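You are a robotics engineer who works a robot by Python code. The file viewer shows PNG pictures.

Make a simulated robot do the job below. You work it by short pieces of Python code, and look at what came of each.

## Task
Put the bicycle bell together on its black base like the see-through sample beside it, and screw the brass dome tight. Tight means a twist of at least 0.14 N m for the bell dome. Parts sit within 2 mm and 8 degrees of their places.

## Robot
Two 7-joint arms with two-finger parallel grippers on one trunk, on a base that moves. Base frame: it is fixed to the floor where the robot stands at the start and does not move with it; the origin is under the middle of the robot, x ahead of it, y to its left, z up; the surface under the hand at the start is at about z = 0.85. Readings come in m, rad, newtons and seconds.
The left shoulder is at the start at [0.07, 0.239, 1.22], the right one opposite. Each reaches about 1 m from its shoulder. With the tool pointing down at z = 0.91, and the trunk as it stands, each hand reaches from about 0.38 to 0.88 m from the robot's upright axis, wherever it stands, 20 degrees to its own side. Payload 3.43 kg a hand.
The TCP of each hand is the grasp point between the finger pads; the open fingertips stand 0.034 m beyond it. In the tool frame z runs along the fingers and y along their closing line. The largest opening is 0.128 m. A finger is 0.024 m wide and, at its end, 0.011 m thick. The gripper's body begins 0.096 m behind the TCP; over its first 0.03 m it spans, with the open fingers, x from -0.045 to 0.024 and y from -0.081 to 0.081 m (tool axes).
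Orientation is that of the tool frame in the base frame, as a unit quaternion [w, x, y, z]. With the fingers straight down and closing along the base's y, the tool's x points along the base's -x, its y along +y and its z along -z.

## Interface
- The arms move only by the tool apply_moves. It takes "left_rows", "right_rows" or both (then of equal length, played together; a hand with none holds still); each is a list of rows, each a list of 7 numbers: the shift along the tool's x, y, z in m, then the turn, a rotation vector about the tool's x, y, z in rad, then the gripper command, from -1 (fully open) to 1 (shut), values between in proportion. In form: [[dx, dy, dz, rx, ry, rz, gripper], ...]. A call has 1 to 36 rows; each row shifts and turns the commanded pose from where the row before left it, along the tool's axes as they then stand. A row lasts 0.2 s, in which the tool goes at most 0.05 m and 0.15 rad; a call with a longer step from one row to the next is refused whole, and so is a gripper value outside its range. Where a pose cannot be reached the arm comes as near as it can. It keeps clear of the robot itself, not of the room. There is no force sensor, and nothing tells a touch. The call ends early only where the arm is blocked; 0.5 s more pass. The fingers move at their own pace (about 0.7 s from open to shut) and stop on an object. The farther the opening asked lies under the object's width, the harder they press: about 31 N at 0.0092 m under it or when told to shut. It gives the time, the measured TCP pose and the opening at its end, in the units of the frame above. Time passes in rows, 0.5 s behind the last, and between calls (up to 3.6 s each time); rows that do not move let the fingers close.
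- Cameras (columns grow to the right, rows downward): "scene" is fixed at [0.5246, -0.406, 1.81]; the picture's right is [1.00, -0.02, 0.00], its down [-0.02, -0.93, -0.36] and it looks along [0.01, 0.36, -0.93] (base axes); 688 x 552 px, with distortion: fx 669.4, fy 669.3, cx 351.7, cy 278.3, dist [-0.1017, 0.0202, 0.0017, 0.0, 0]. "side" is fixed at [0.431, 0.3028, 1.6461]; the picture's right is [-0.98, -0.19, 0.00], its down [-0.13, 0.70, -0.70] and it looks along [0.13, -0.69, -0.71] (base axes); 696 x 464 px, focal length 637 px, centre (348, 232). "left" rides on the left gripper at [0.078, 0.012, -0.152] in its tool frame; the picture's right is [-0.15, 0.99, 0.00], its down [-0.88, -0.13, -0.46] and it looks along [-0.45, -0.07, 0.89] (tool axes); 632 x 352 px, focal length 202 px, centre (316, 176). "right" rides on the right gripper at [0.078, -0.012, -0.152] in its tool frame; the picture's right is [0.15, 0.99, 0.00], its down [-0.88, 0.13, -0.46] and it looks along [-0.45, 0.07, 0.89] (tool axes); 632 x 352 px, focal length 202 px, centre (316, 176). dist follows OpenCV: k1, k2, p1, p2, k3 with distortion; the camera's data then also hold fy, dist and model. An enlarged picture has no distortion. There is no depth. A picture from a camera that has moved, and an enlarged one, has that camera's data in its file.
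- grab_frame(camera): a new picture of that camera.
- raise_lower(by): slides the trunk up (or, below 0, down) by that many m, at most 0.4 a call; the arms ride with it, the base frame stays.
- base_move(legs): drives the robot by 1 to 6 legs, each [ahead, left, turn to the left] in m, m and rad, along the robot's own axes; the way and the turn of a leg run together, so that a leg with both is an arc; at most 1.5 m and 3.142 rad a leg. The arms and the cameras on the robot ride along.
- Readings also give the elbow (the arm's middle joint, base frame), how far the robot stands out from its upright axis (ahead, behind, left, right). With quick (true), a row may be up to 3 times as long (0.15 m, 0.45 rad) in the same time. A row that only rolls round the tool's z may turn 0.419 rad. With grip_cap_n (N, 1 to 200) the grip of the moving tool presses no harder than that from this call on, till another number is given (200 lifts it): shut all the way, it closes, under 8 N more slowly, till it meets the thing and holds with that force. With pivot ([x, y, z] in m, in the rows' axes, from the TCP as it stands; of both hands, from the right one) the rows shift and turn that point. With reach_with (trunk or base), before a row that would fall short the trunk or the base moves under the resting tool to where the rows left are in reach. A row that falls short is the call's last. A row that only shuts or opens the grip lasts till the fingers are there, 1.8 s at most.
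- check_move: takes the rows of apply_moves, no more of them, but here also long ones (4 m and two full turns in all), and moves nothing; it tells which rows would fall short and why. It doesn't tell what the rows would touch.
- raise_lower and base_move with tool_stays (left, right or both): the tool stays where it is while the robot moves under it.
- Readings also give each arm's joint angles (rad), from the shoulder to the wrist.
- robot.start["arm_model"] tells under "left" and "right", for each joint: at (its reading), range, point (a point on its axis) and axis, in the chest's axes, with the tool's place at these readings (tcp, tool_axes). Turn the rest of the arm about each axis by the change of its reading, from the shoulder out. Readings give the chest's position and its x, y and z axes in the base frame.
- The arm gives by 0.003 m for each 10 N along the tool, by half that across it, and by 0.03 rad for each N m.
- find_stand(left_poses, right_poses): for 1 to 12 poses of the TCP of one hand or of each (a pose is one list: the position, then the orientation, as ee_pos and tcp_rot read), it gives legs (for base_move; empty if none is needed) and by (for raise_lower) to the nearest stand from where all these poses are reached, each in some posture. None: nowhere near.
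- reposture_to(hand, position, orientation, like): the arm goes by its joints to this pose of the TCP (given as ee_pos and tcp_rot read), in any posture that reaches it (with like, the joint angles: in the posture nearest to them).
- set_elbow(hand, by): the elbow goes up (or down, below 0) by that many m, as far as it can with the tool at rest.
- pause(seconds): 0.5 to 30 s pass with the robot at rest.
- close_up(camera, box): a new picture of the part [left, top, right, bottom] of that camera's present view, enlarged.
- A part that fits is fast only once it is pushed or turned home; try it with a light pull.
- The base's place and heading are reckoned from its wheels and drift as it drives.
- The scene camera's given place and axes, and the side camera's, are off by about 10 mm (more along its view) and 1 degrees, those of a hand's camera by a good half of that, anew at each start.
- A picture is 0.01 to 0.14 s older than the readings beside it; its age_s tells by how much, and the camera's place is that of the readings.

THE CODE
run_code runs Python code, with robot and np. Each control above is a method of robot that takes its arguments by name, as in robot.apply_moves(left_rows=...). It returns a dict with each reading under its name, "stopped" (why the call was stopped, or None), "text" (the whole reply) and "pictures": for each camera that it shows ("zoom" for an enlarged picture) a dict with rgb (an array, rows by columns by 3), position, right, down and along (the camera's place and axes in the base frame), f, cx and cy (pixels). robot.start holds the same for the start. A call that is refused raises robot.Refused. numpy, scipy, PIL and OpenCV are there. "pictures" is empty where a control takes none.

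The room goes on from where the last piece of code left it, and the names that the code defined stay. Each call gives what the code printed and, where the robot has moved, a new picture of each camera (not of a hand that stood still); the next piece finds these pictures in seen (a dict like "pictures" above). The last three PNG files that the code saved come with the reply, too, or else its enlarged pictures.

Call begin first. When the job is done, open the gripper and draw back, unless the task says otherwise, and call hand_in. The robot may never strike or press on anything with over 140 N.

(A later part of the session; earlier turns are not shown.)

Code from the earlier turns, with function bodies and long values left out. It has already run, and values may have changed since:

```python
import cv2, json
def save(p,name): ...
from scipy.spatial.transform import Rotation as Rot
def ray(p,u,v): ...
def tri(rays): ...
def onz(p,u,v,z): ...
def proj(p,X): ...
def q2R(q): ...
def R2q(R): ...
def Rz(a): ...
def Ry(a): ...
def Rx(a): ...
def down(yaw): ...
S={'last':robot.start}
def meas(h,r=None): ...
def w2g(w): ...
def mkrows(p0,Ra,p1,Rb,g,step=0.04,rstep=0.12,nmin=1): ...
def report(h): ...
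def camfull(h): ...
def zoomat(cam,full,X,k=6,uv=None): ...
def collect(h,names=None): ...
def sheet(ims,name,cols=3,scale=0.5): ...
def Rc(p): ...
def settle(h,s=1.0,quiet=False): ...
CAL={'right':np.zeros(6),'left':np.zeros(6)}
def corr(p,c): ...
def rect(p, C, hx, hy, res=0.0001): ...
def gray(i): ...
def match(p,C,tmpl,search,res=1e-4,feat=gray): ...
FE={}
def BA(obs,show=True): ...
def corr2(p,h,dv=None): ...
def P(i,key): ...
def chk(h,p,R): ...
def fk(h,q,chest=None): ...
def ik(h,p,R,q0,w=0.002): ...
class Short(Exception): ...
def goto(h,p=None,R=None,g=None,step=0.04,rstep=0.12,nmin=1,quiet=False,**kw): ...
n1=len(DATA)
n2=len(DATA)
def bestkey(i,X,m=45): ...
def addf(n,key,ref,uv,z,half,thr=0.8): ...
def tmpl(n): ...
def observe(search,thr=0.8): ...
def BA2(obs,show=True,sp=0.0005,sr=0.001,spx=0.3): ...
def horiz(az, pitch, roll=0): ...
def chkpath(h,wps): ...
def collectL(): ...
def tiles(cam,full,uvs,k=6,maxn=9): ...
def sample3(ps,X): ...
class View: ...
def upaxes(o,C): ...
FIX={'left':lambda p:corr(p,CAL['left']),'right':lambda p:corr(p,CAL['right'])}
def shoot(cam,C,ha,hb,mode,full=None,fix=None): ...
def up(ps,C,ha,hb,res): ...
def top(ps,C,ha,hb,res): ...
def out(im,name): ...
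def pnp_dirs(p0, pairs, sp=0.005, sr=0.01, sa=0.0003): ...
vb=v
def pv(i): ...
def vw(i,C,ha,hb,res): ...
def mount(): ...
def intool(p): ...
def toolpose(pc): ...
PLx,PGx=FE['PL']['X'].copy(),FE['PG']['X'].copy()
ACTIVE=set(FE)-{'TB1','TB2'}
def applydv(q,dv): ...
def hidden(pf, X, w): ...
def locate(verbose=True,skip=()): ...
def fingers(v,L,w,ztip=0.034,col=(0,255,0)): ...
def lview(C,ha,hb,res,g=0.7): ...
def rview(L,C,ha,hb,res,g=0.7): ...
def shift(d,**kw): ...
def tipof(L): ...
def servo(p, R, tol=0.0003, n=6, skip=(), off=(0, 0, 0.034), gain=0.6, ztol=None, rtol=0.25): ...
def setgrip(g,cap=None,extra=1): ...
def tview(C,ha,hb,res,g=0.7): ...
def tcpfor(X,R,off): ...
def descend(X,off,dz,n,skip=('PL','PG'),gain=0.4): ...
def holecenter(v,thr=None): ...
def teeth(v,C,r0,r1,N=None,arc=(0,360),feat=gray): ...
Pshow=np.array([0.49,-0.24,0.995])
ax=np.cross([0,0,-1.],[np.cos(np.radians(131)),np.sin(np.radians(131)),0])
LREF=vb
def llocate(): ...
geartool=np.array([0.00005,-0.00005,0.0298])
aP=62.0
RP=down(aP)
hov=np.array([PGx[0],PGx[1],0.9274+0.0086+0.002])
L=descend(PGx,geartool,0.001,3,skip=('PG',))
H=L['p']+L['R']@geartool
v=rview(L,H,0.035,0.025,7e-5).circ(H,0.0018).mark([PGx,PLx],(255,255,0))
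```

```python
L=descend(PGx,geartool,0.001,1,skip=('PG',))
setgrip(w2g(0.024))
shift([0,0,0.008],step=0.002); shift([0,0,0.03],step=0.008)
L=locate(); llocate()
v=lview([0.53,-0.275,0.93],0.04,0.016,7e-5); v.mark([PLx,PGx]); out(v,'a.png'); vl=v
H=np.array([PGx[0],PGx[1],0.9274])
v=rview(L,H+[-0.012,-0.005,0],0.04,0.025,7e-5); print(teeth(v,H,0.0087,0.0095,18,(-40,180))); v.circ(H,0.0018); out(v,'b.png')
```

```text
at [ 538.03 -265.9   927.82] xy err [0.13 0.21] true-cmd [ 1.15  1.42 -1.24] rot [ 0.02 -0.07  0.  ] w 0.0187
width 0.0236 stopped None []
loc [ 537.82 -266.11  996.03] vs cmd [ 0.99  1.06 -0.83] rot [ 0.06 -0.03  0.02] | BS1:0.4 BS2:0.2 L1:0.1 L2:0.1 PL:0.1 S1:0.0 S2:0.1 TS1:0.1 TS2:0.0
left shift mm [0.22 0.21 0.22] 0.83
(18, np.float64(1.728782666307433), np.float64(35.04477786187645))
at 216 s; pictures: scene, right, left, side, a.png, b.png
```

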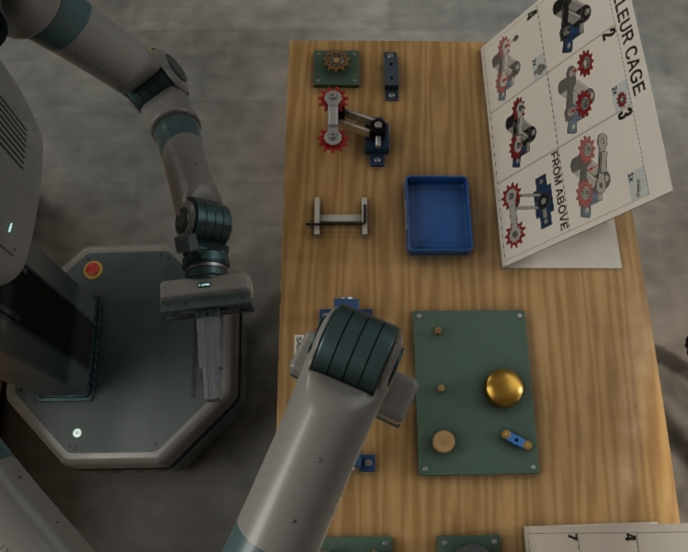

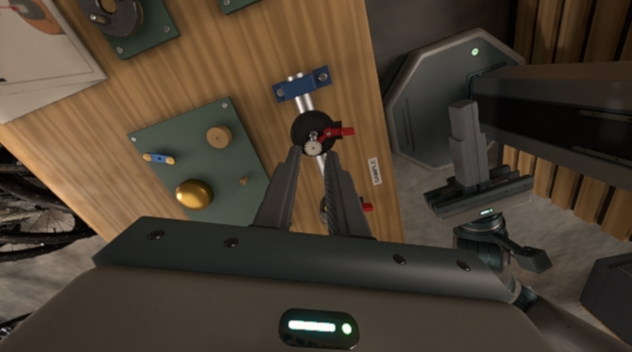

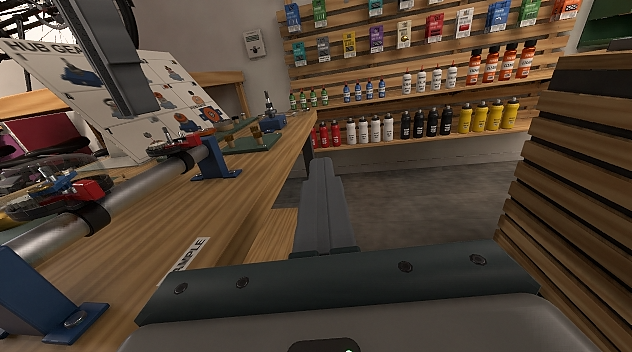

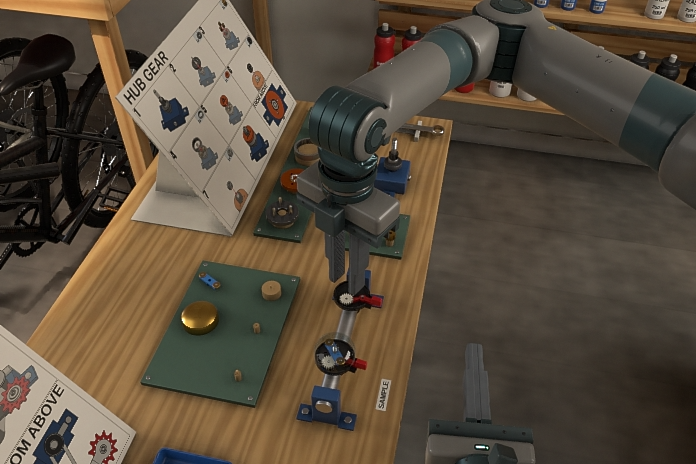

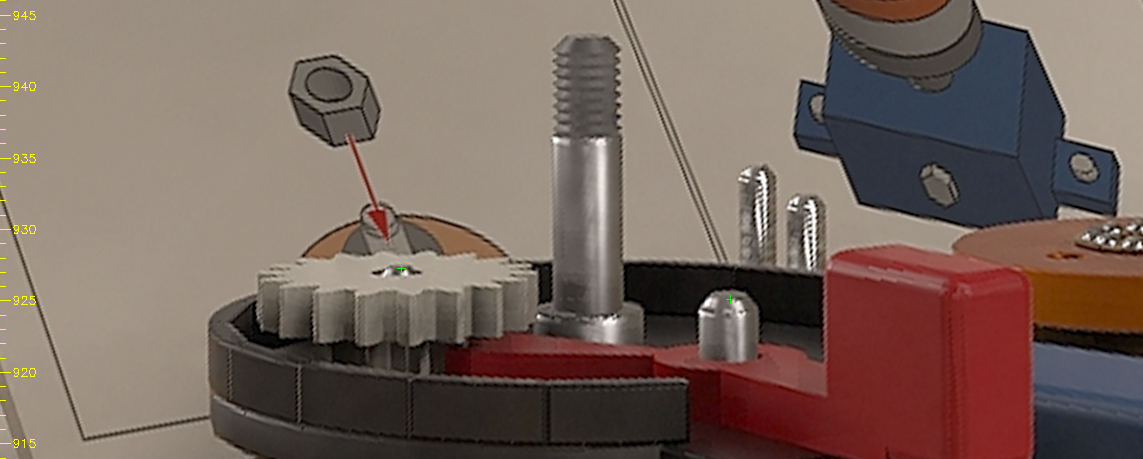

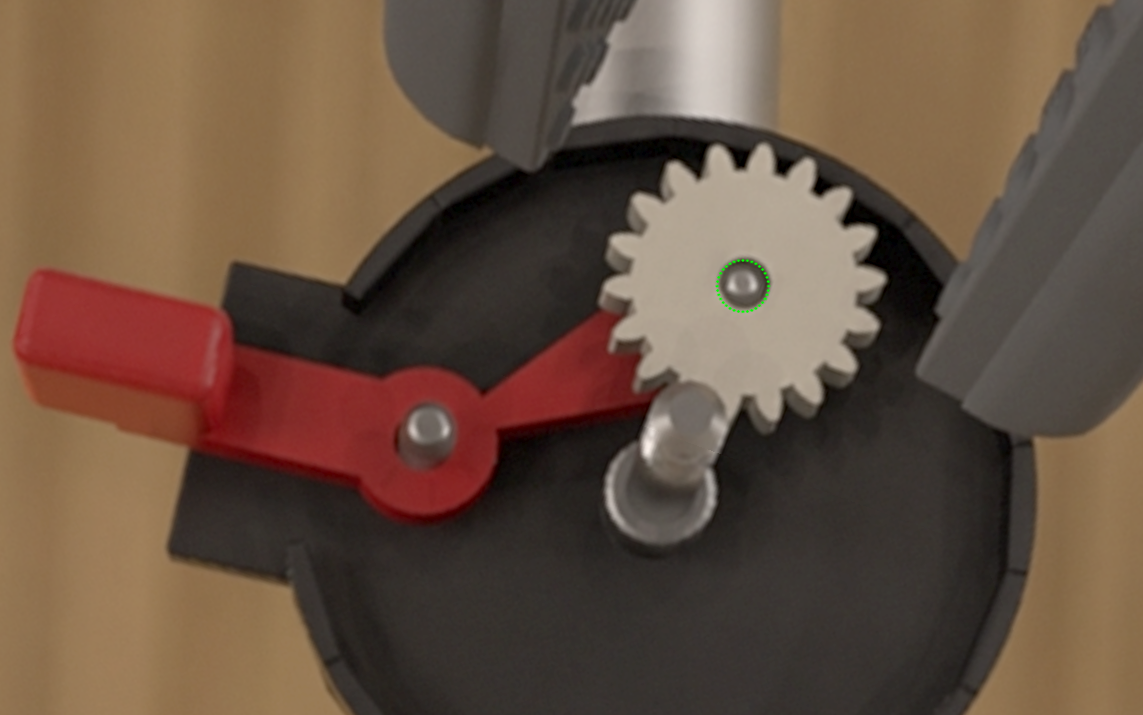

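```python
ims=[]
for i in (n2+2,n2,n2+3,n2+5):
    v=top(pv(i),[0.53285,-0.28,0.9428],0.007,0.007,2.5e-5).gam(0.7).circ([0.53285,-0.28,0.9428],0.0015,n=18).circ([0.53285,-0.28,0.9418],0.0025,n=24).circ([0.53285,-0.28,0.9228],0.004,(255,255,0)); ims.append(v.im)
sheet(ims,'a.png',cols=2,scale=1)
Sm=(FE['S1']['X']+FE['S2']['X'])/2; ims=[]
for i in (n1+1,n1+2,n1+3,n1):
    v=top(pv(i),Sm-[0,0,0.002],0.024,0.016,8e-5).gam(0.8).mark([Sm-[0,0,0.002]]); ims.append(v.im); print(v.o)
sheet(ims,'b.png',cols=2,scale=1)
```

```text
[ 0.75   -0.2707  1.1248]
[ 0.7913 -0.3471  1.1254]
[ 0.6941 -0.3087  1.1151]
[ 0.705  -0.1679  1.1297]
at 216 s; pictures: a.png, b.png
```

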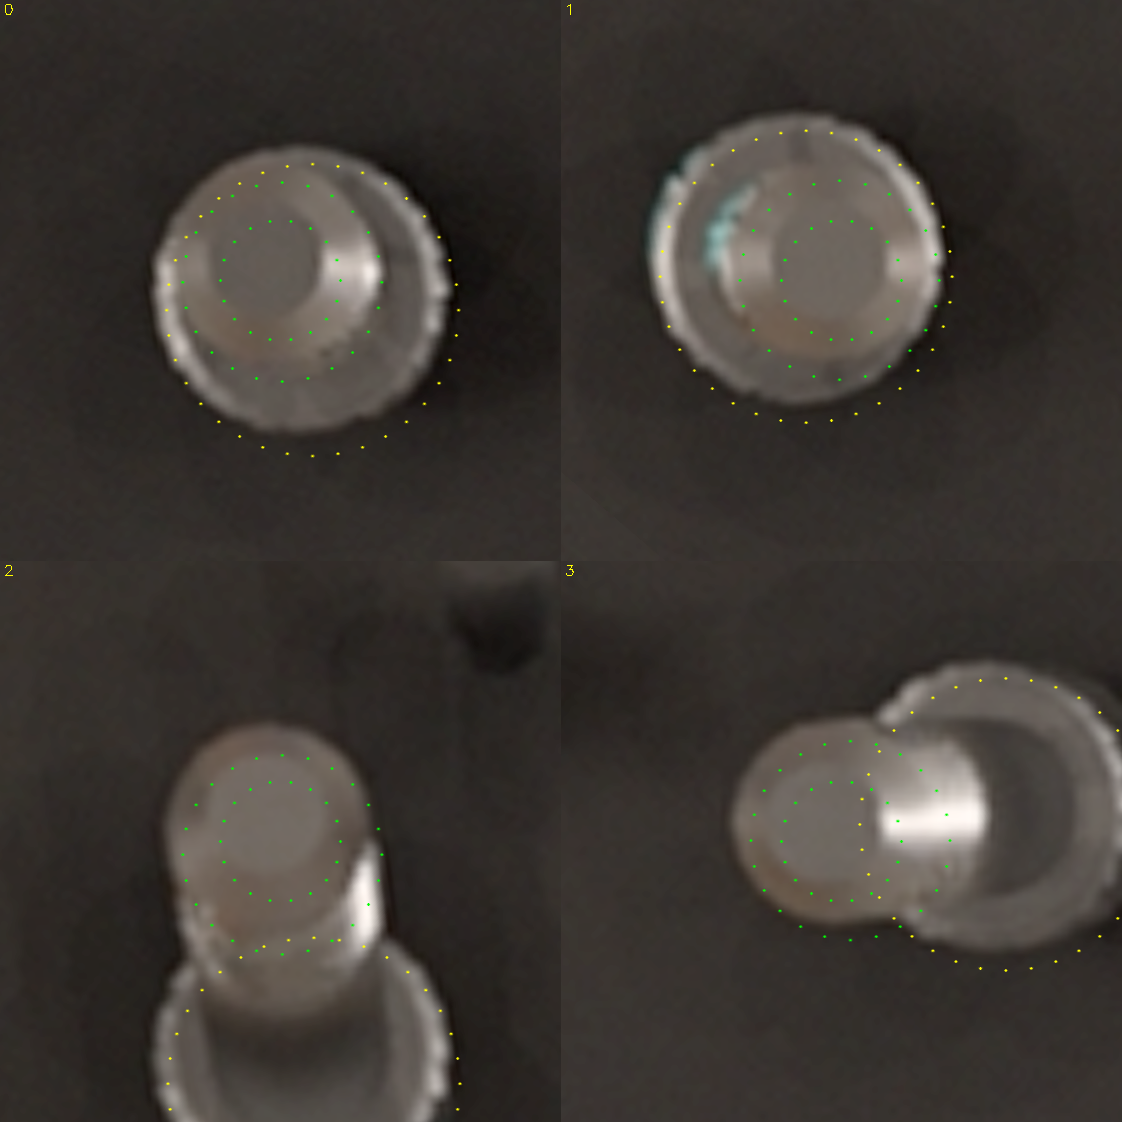

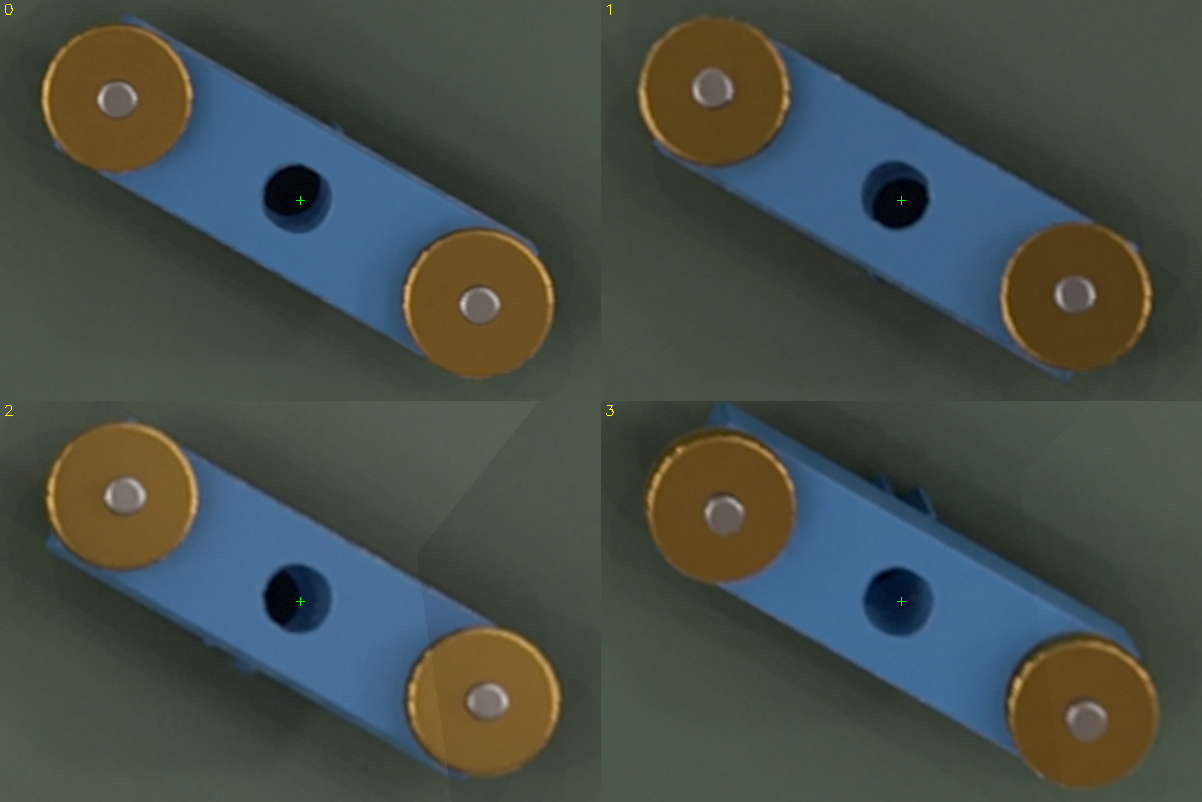

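```python
PCx=np.array([0.53255,-0.2795,0.9428])
Sc=Sm+np.array([-0.00027,0.0002,0]); Sc[2]=0.8665
aS=-29.5; RS=down(aS)
ACTIVE.discard('PG')
shift([0,0,0.025])
goto('right',[0.66,-0.29,1.02],down(10),g=w2g(0.024),quiet=True)
tipS=Sc-[0,0,0.0040]
goto('right',tipS+[0,0,0.034+0.06],RS,quiet=True)
goto('right',tipS+[0,0,0.034+0.015],RS,step=0.015)
L=servo(tipS+[0,0,0.015],RS,tol=0.0007,ztol=0.001)
shift([0,0,-0.012],step=0.004)
L=servo(tipS,RS,tol=0.0004,ztol=0.0003,n=8,gain=0.5)
v=rview(L,Sc,0.035,0.025,7e-5); fingers(v,L,0.024); v.circ(Sc,0.00275); out(v,'a.png'); L=locate()
```

```text
right pos [ 0.7707 -0.308   0.9118] err mm [0.52 1.75 0.3 ] rot err deg [ 0.06  0.22 -0.16] w 0.0236 stopped None
 servo err mm [-1.74 -1.26  0.74] deg [ 0.01 -0.15  0.06]
 servo err mm [-0.18  0.45  0.81] deg [-0.01 -0.08  0.06]
 servo err mm [ 0.1  -1.09 -2.97] deg [-0.   -0.13  0.06]
 servo err mm [0.03 0.88 0.52] deg [-0.01 -0.16  0.04]
 servo err mm [-0.06  1.01  0.35] deg [-0.   -0.14  0.07]
 servo err mm [ 0.58 -0.14 -0.21] deg [-0.01 -0.11  0.07]
 servo err mm [ 0.36  0.68 -0.86] deg [ 0.   -0.16  0.07]
 servo err mm [ 0.16  0.48 -1.26] deg [-0.02 -0.15  0.06]
 servo err mm [-0.24  0.17  0.36] deg [-0.03 -0.21  0.05]
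 servo err mm [ 0.31 -0.02  0.3 ] deg [-0.03 -0.15  0.07]
 servo err mm [ 0.25 -0.05  0.29] deg [-0.05 -0.16  0.07]
loc [ 770.02 -309.73  896.21] vs cmd [ 0.91  0.83 -0.67] rot [ 0.05  0.16 -0.07] | S1:0.0 TS1:0.0 TS3:0.0
at 229 s; pictures: scene, right, left, side, a.png
```

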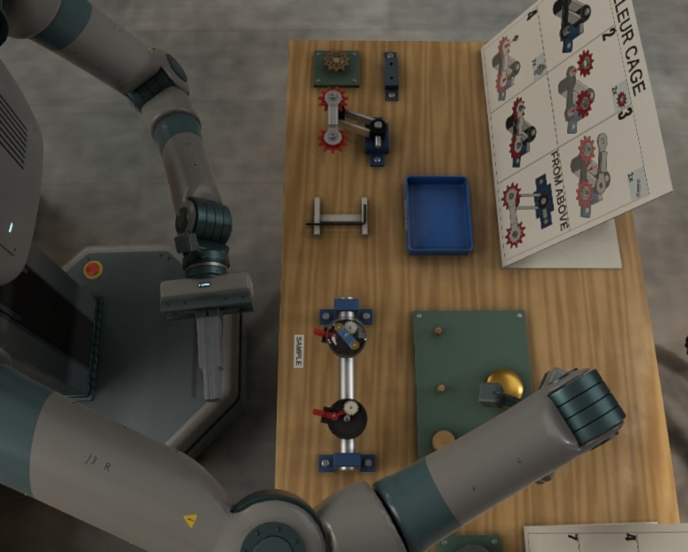

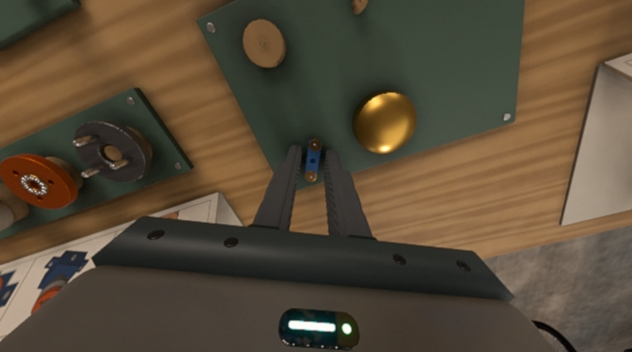

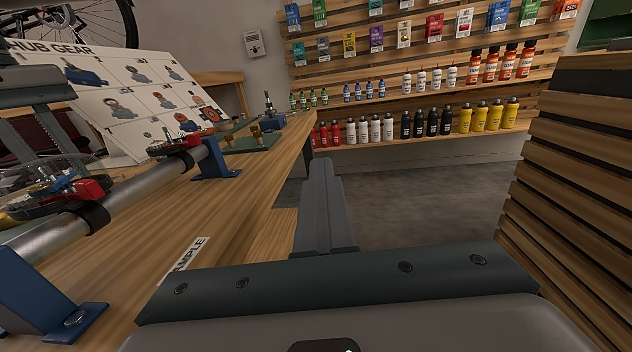

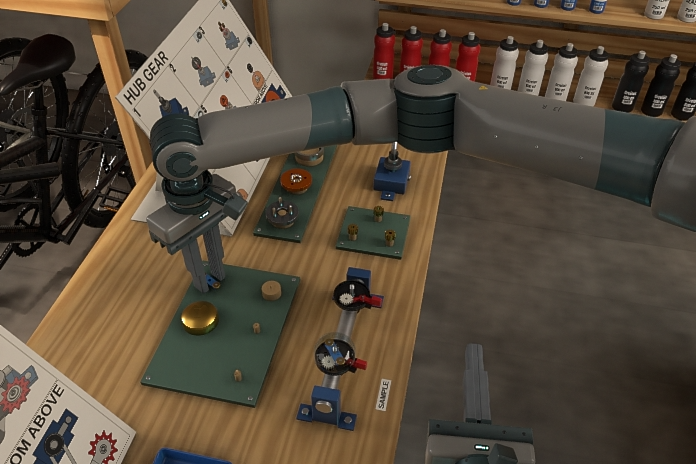

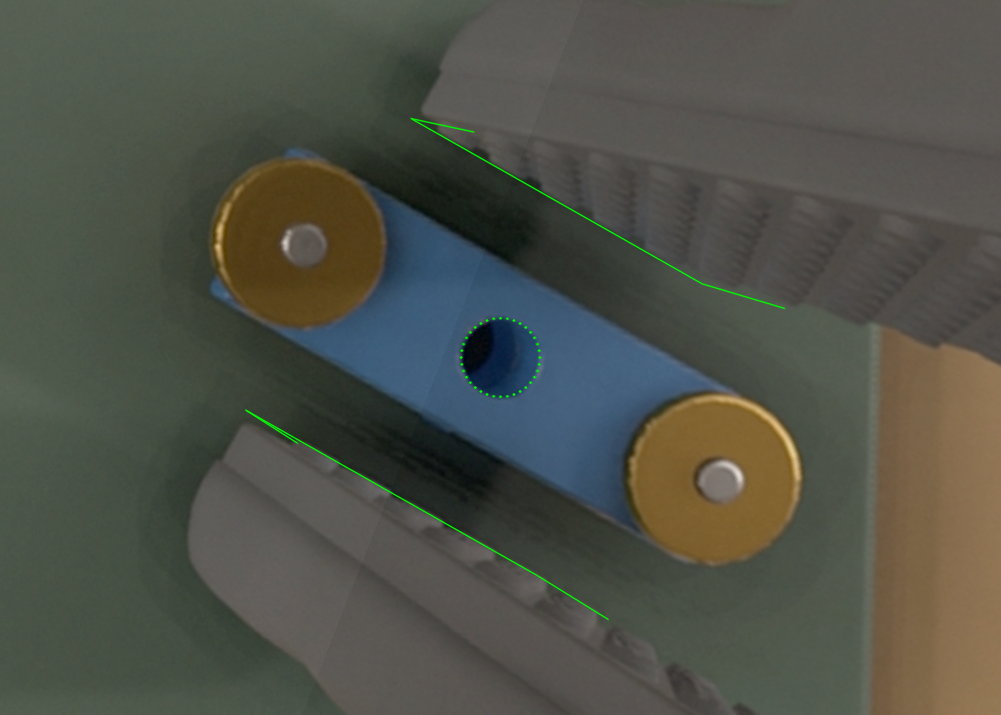

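```python
Lb=L
ACTIVE-= {'S1','S2'}
setgrip(1.0,10); settle('right',0.5)
L=locate(); Lg=L
stool=Lb['R'].T@(Sc-Lb['p']); print(stool,L['R'].T@(Sc-L['p']))
v0=tview(stool,0.015,0.026,7e-5).circ(stool,0.00275)
shift([0,0,0.006],step=0.002); shift([0,0,0.02],step=0.005)
v1=tview(stool,0.015,0.026,7e-5).circ(stool,0.00275)
sheet([v0.im,v1.im],'a.png',cols=2,scale=1); report('right')
```

```text
width 0.0117 stopped None []
right pos [ 0.7687 -0.3085  0.8974] err mm [-0.41  2.06  0.52] rot err deg [ 0.14  0.08 -0.05] w 0.0117 stopped None
loc [ 770.15 -308.92  896.19] vs cmd [ 1.04  1.64 -0.69] rot [ 0.18  0.01 -0.07] | TS1:0.0 TS3:0.0
[-0.0002  0.0001  0.0297] [-0.0005 -0.0008  0.0297]
right pos [ 0.7692 -0.309   0.9237] err mm [0.09 1.56 0.82] rot err deg [ 0.14  0.08 -0.05] w 0.0117 stopped None
at 233 s; pictures: scene, right, side, a.png
```

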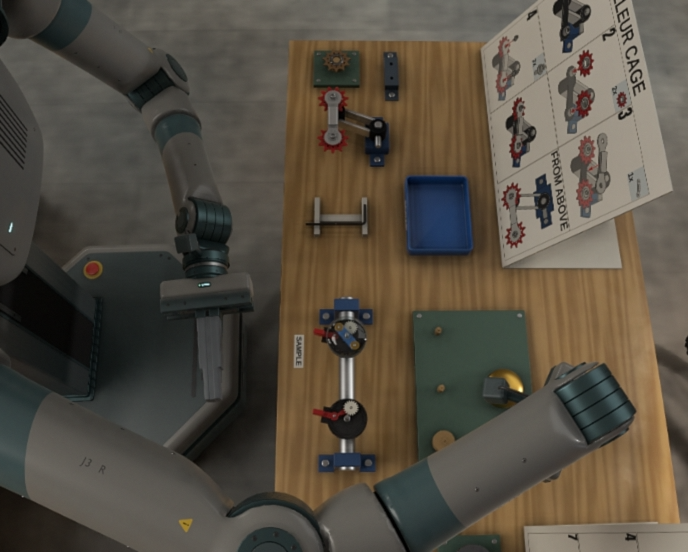

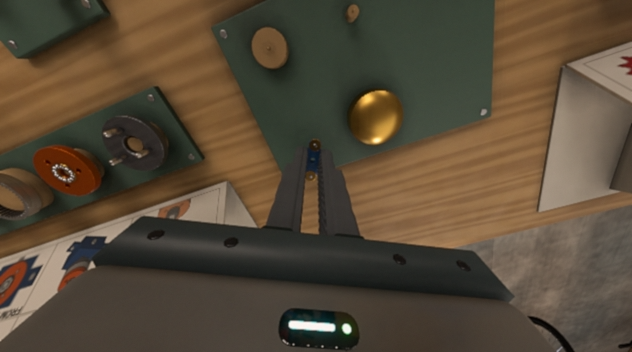

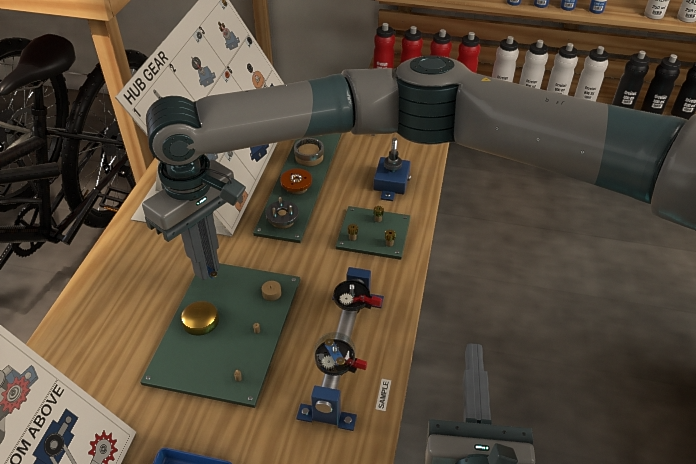

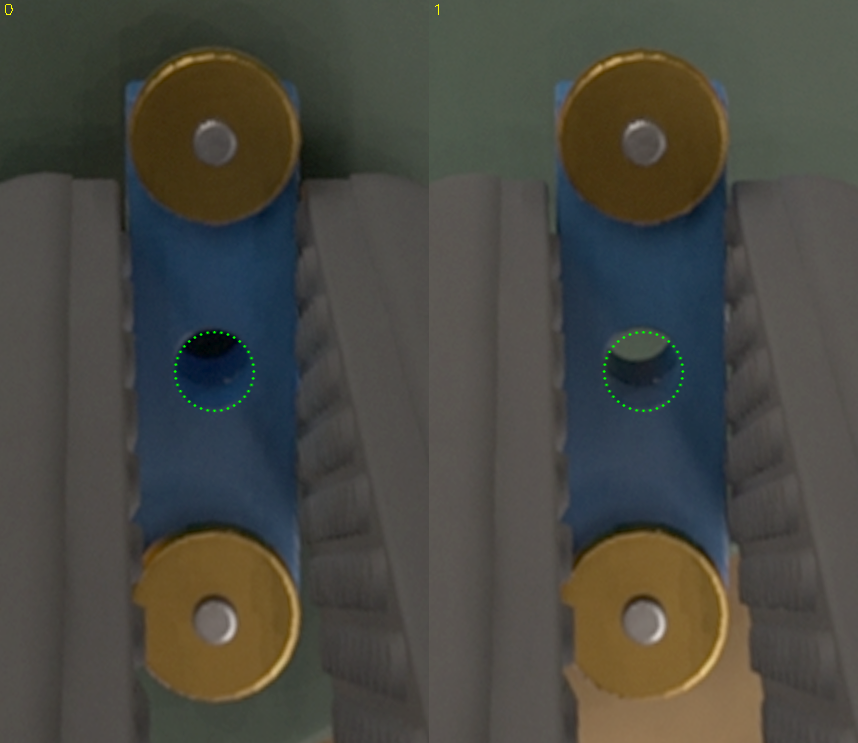

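```python
stool=np.array([0.0,0.0,0.0297])
shift([0,0,0.10],step=0.025)
aQ=-51.6; R1=down(aQ)
goto('right',tcpfor([0.62,-0.28,0.995],R1,stool),R1,step=0.03,quiet=True)
goto('right',tcpfor(Pshow,R1,stool),R1,step=0.03,quiet=True)
R2=Rot.from_rotvec(ax*np.radians(40)).as_matrix()@R1
chk('right',tcpfor(Pshow,R2,stool),R2)
goto('right',tcpfor(Pshow,R2,stool),R2,rstep=0.08); settle('right',0.5)
L=locate(); llocate()
Cb=L['p']+L['R']@(stool+[0,0,0.0087])
ps=[FIX['left'](p) for p in shoot('left',Cb,0.025,0.025,'up')]
v=up(ps,Cb,0.025,0.025,6e-5).gam(0.6).mark([Cb]); out(v,'a.png')
vp=View(ps,Cb,L['R'][:,0],L['R'][:,1],0.014,0.014,4e-5).gam(0.5).mark([Cb]); out(vp,'b.png')
```

```text
[ 0.5025 -0.2544  1.0178] every row is in reach
right pos [ 0.5035 -0.2537  1.0182] err mm [0.98 0.71 0.45] rot err deg [ 0.26 -0.21  0.15] w 0.0117 stopped None
right pos [ 0.5036 -0.2537  1.0183] err mm [1.08 0.71 0.55] rot err deg [ 0.26 -0.21  0.15] w 0.0117 stopped None
loc [ 504.91 -252.81 1016.51] vs cmd [ 2.38  1.6  -1.24] rot [ 0.15 -0.23  0.19] | W2:0.1
left shift mm [ 0.17  0.16 -0.08] 0.85
at 242 s; pictures: scene, right, side, a.png, b.png
```

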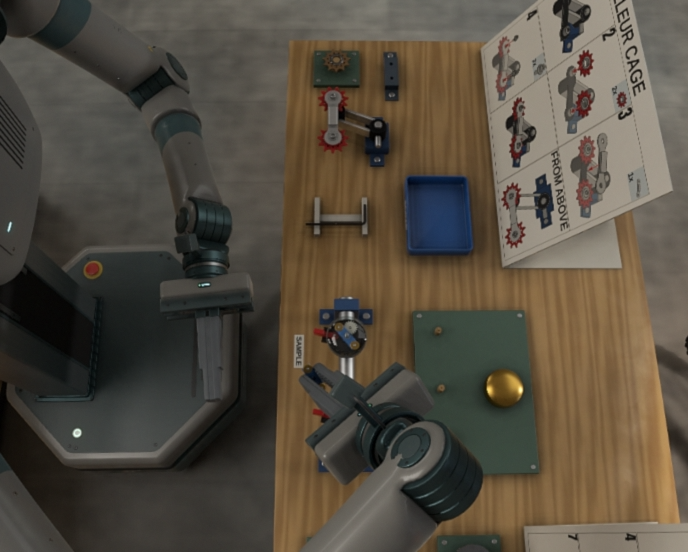

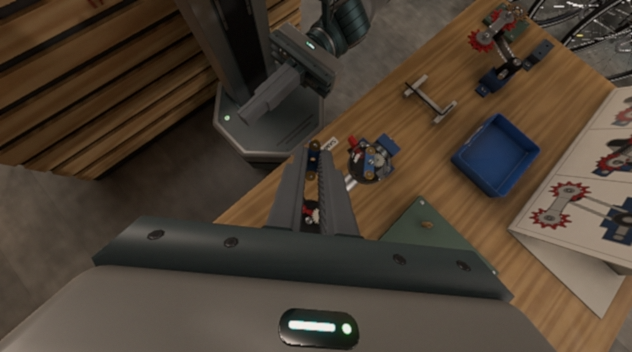

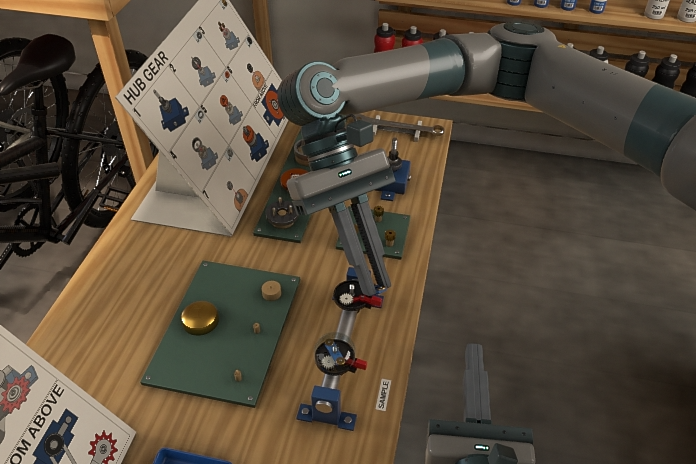

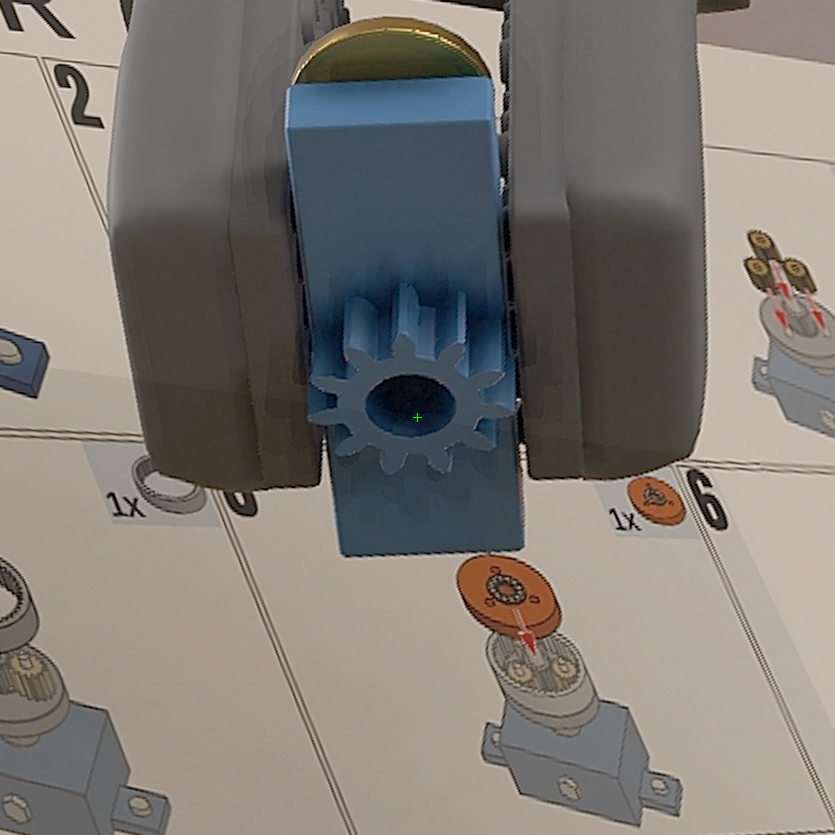

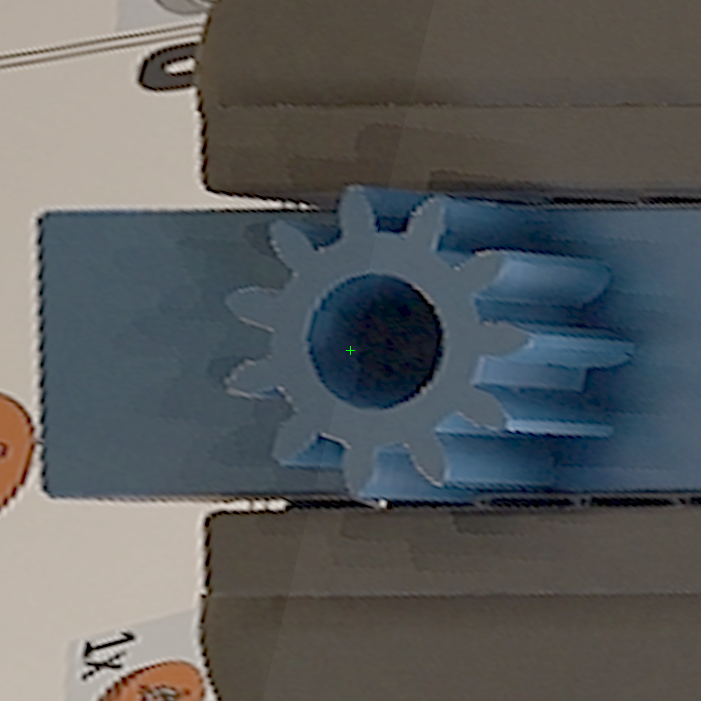

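```python
goto('right',tcpfor(Pshow,R1,stool),R1,rstep=0.08,quiet=True)
RQ=R1
hov=np.array([PCx[0],PCx[1],0.9428+0.0087+0.003])
goto('right',tcpfor([PCx[0],PCx[1],0.985],RQ,stool),RQ,step=0.02,quiet=True)
shift([0,0,-0.02],step=0.007)
L=servo(hov+[0,0,0.008],RQ,off=stool,tol=0.0008,ztol=0.001)
shift([0,0,-0.007],step=0.003)
L=servo(hov,RQ,off=stool,tol=0.0003,ztol=0.0008,n=8,gain=0.5)
L=locate(); llocate(); H=L['p']+L['R']@stool
v=lview([PCx[0],PCx[1],0.94],0.035,0.022,6e-5); fingers(v,L,S['last']['right_width']); v.mark([PLx,PCx]).circ(H-[0,0,0.0087],0.0062); out(v,'a.png'); vl=v
v=rview(L,H,0.035,0.025,7e-5).circ(H,0.00275).mark([PCx,PLx],(255,255,0)); out(v,'b.png')
```

```text
servo err mm [-1.12 -0.6  -1.73] deg [ 0.03  0.09 -0.12]
 servo err mm [ 0.    0.43 -0.48] deg [ 0.03  0.12 -0.11]
 servo err mm [-0.67  0.12 -2.17] deg [ 0.06  0.09 -0.12]
 servo err mm [ 0.34 -0.91  0.8 ] deg [ 0.05  0.07 -0.13]
 servo err mm [0.34 0.16 0.61] deg [ 0.04  0.09 -0.12]
 servo err mm [0.36 0.41 0.34] deg [ 0.03  0.1  -0.12]
 servo err mm [ 0.27 -0.61  0.45] deg [ 0.03  0.11 -0.12]
 servo err mm [ 0.33  0.05 -0.02] deg [ 0.04  0.1  -0.13]
 servo err mm [ 0.31  0.34 -0.32] deg [ 0.03  0.1  -0.12]
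 servo err mm [ 0.16 -0.74  0.05] deg [ 0.05  0.11 -0.12]
 servo err mm [-0.93  0.13  0.32] deg [ 0.04  0.09 -0.12]
loc [ 533.44 -279.61  983.88] vs cmd [ 1.63  1.01 -0.88] rot [-0.04 -0.09  0.12] | BS2:0.4 BS4:0.3 L1:0.2 L2:0.3 PL:0.1 SG:0.0 TS3:0.1 W1:0.1 W2:0.1
left shift mm [ 0.17  0.16 -0.2 ] 0.85
at 252 s; pictures: scene, right, side, a.png, b.png
```

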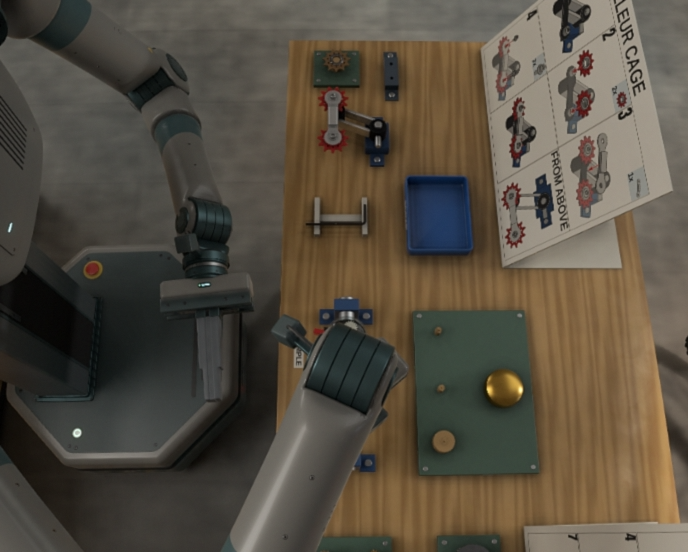

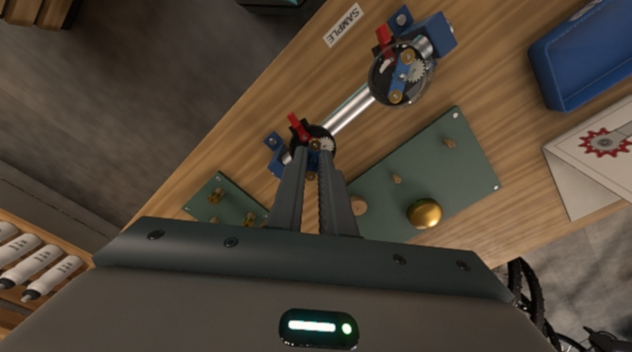

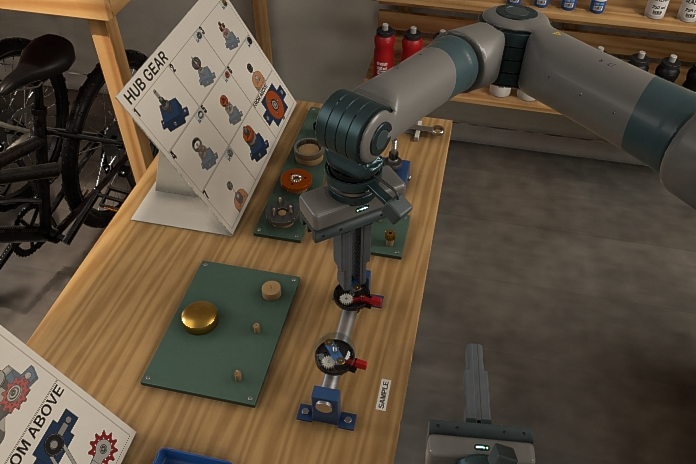

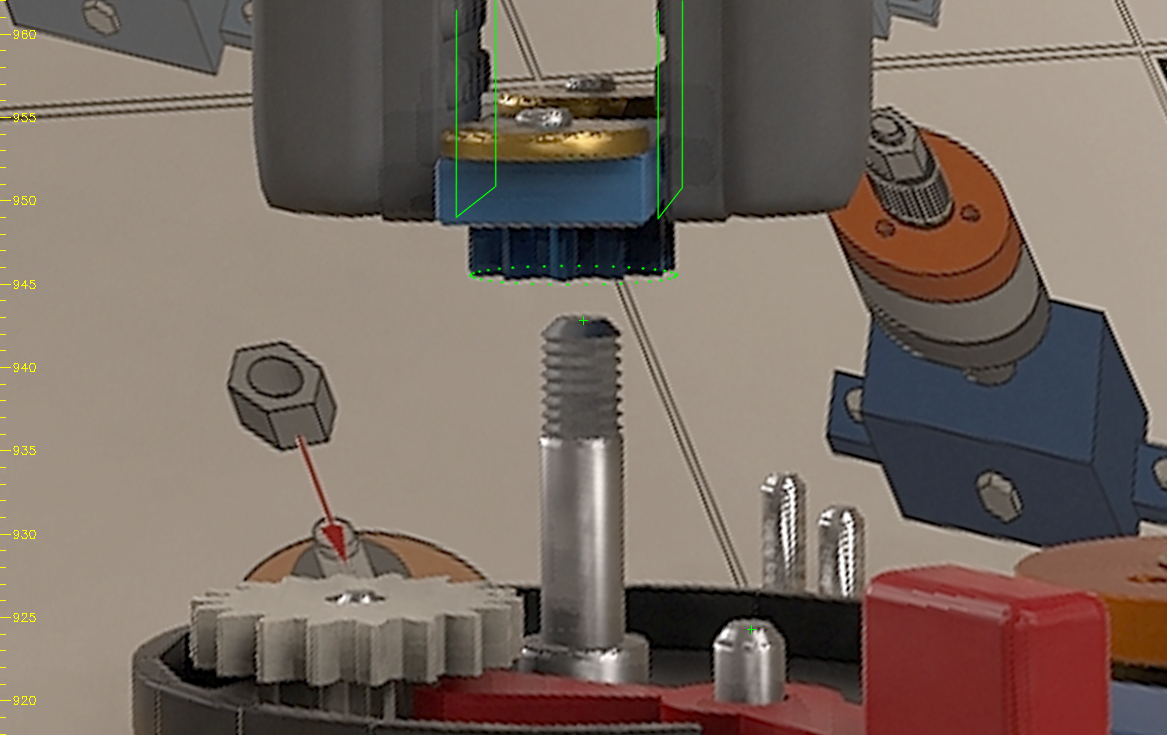

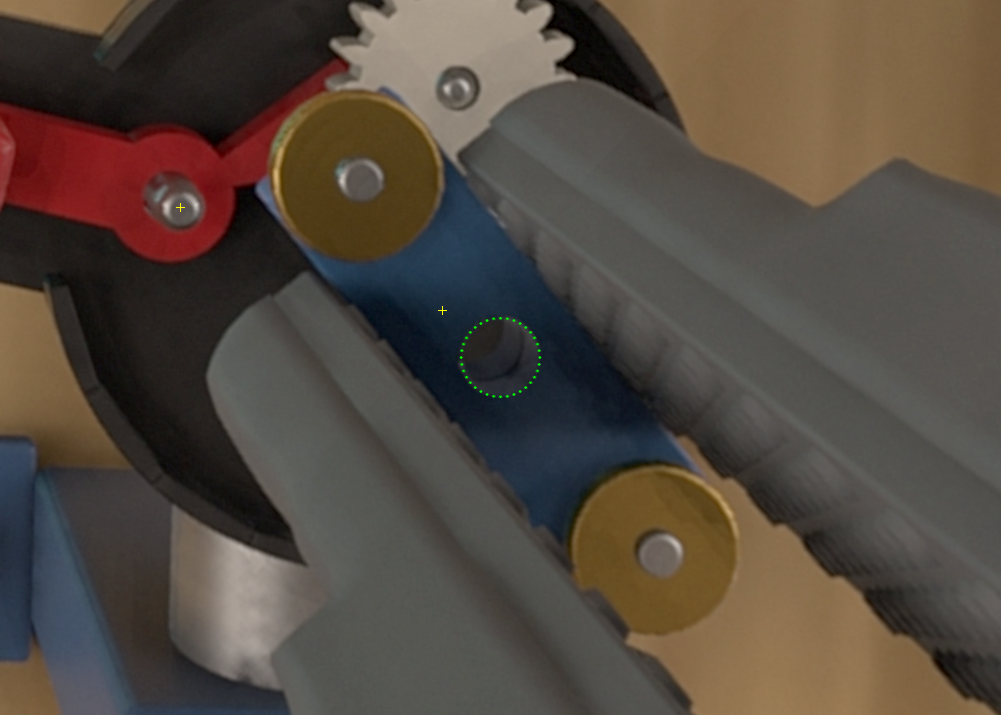

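```python
L=descend(PCx,stool,0.0008,2,skip=())
L=descend(PCx,stool,0.0012,4,skip=())
llocate(); H=L['p']+L['R']@stool
v=lview([PCx[0],PCx[1],0.937],0.035,0.02,6e-5); v.mark([PLx,PCx]).circ(H-[0,0,0.0087],0.0062); out(v,'a.png'); vl=v
```

```text
at [ 532.43 -279.23  953.95] xy err [-0.12  0.27] true-cmd [ 0.94  1.36 -0.3 ] rot [-0.04 -0.11  0.12] w 0.0117
 at [ 533.18 -279.32  952.85] xy err [0.63 0.18] true-cmd [ 1.65  1.38 -0.61] rot [-0.05 -0.08  0.12] w 0.0117
 at [ 532.16 -280.06  951.52] xy err [-0.39 -0.56] true-cmd [ 0.87  0.71 -0.73] rot [-0.03 -0.1   0.11] w 0.0117
 at [ 532.22 -280.06  950.54] xy err [-0.33 -0.56] true-cmd [ 0.78  0.48 -0.51] rot [-0.03 -0.1   0.12] w 0.0117
 at [ 533.02 -279.56  950.13] xy err [ 0.47 -0.06] true-cmd [1.47 0.75 0.28] rot [-0.01 -0.05  0.14] w 0.0117
 at [ 532.15 -279.41  948.15] xy err [-0.4   0.09] true-cmd [ 0.75  0.89 -0.5 ] rot [-0.04 -0.12  0.12] w 0.0117
left shift mm [ 0.17  0.16 -0.14] 0.85
at 256 s; pictures: scene, right, side, a.png
```

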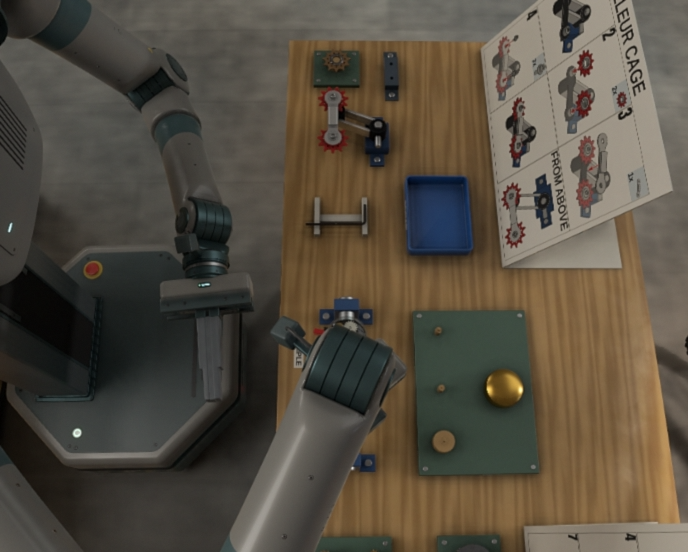

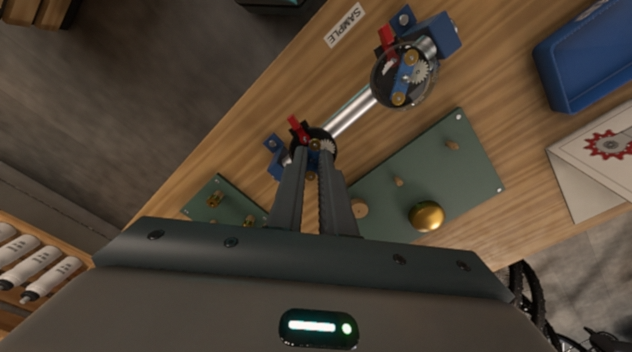

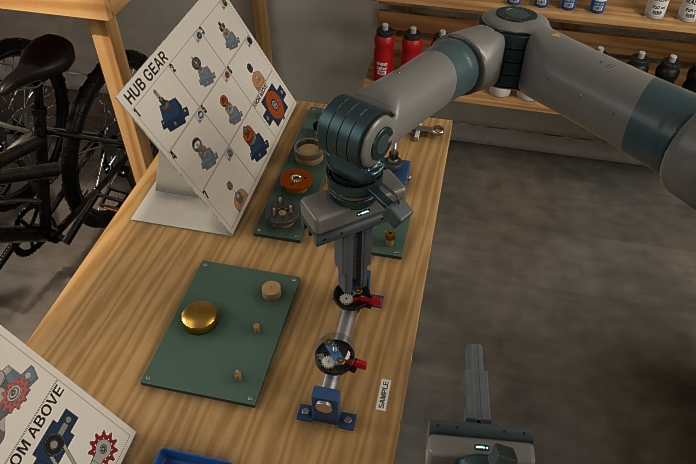

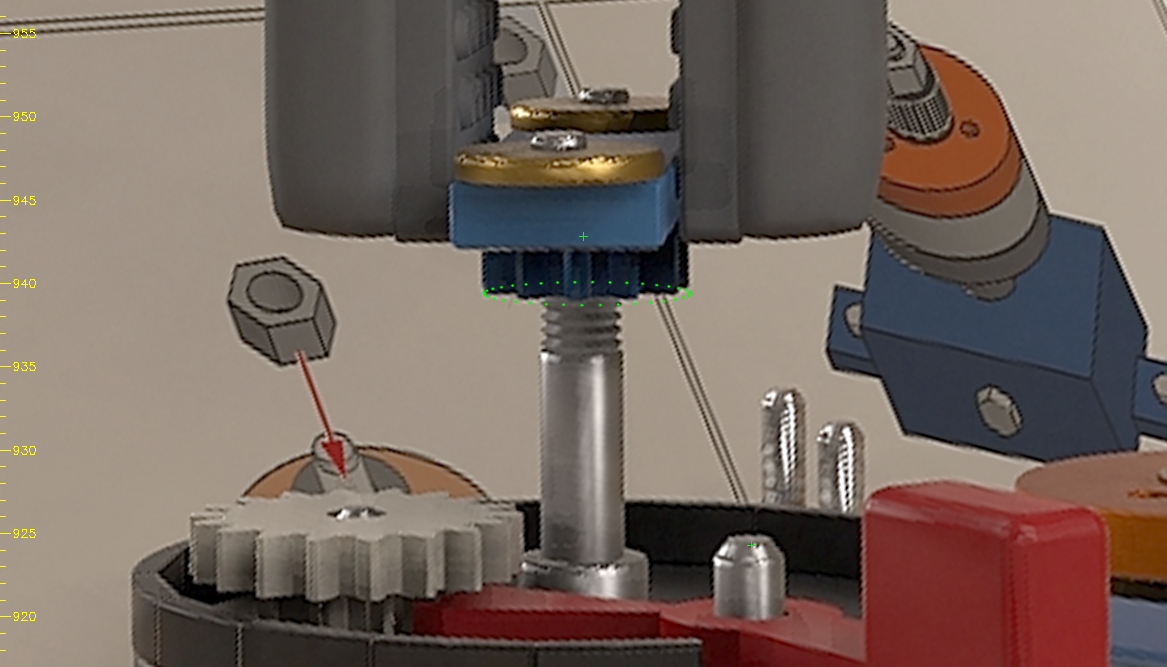

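```python
L=descend(PCx,stool,0.002,5,skip=())
L=descend(PCx,stool,0.001,4,skip=())
llocate(); H=L['p']+L['R']@stool
v=lview([PCx[0],PCx[1],0.933],0.035,0.018,6e-5); v.mark([PLx,PCx]).circ(H-[0,0,0.0087],0.0062); out(v,'a.png'); vl=v
```

```text
at [ 532.35 -279.97  946.98] xy err [-0.2  -0.47] true-cmd [0.78 0.32 0.32] rot [ 0.05 -0.14  0.13] w 0.0117
 at [ 532.52 -280.06  946.17] xy err [-0.03 -0.56] true-cmd [0.87 0.01 1.52] rot [ 0.12 -0.15  0.14] w 0.0117
 at [ 532.56 -280.03  944.32] xy err [ 0.01 -0.53] true-cmd [ 0.93 -0.15  1.67] rot [ 0.05 -0.09  0.15] w 0.0117
 at [ 532.8  -279.7   941.14] xy err [ 0.25 -0.2 ] true-cmd [ 1.26 -0.04  0.49] rot [0.07 0.09 0.15] w 0.0117
 at [ 532.77 -279.61  938.08] xy err [ 0.22 -0.11] true-cmd [ 1.35 -0.04 -0.57] rot [0.08 0.13 0.11] w 0.0117
 at [ 532.36 -279.45  937.94] xy err [-0.19  0.05] true-cmd [1.01 0.09 0.29] rot [0.06 0.09 0.11] w 0.0117
 at [ 532.39 -279.4   935.75] xy err [-0.16  0.1 ] true-cmd [ 0.96  0.19 -0.9 ] rot [0.   0.06 0.13] w 0.0117
 at [ 532.37 -279.44  935.6 ] xy err [-0.18  0.06] true-cmd [ 0.88  0.16 -0.06] rot [0.06 0.07 0.12] w 0.0117
 at [ 532.48 -279.33  935.22] xy err [-0.07  0.17] true-cmd [0.92 0.33 0.57] rot [-0.01  0.08  0.07] w 0.0117
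left shift mm [ 0.17  0.16 -0.14] 0.83
at 262 s; pictures: scene, right, side, a.png
```

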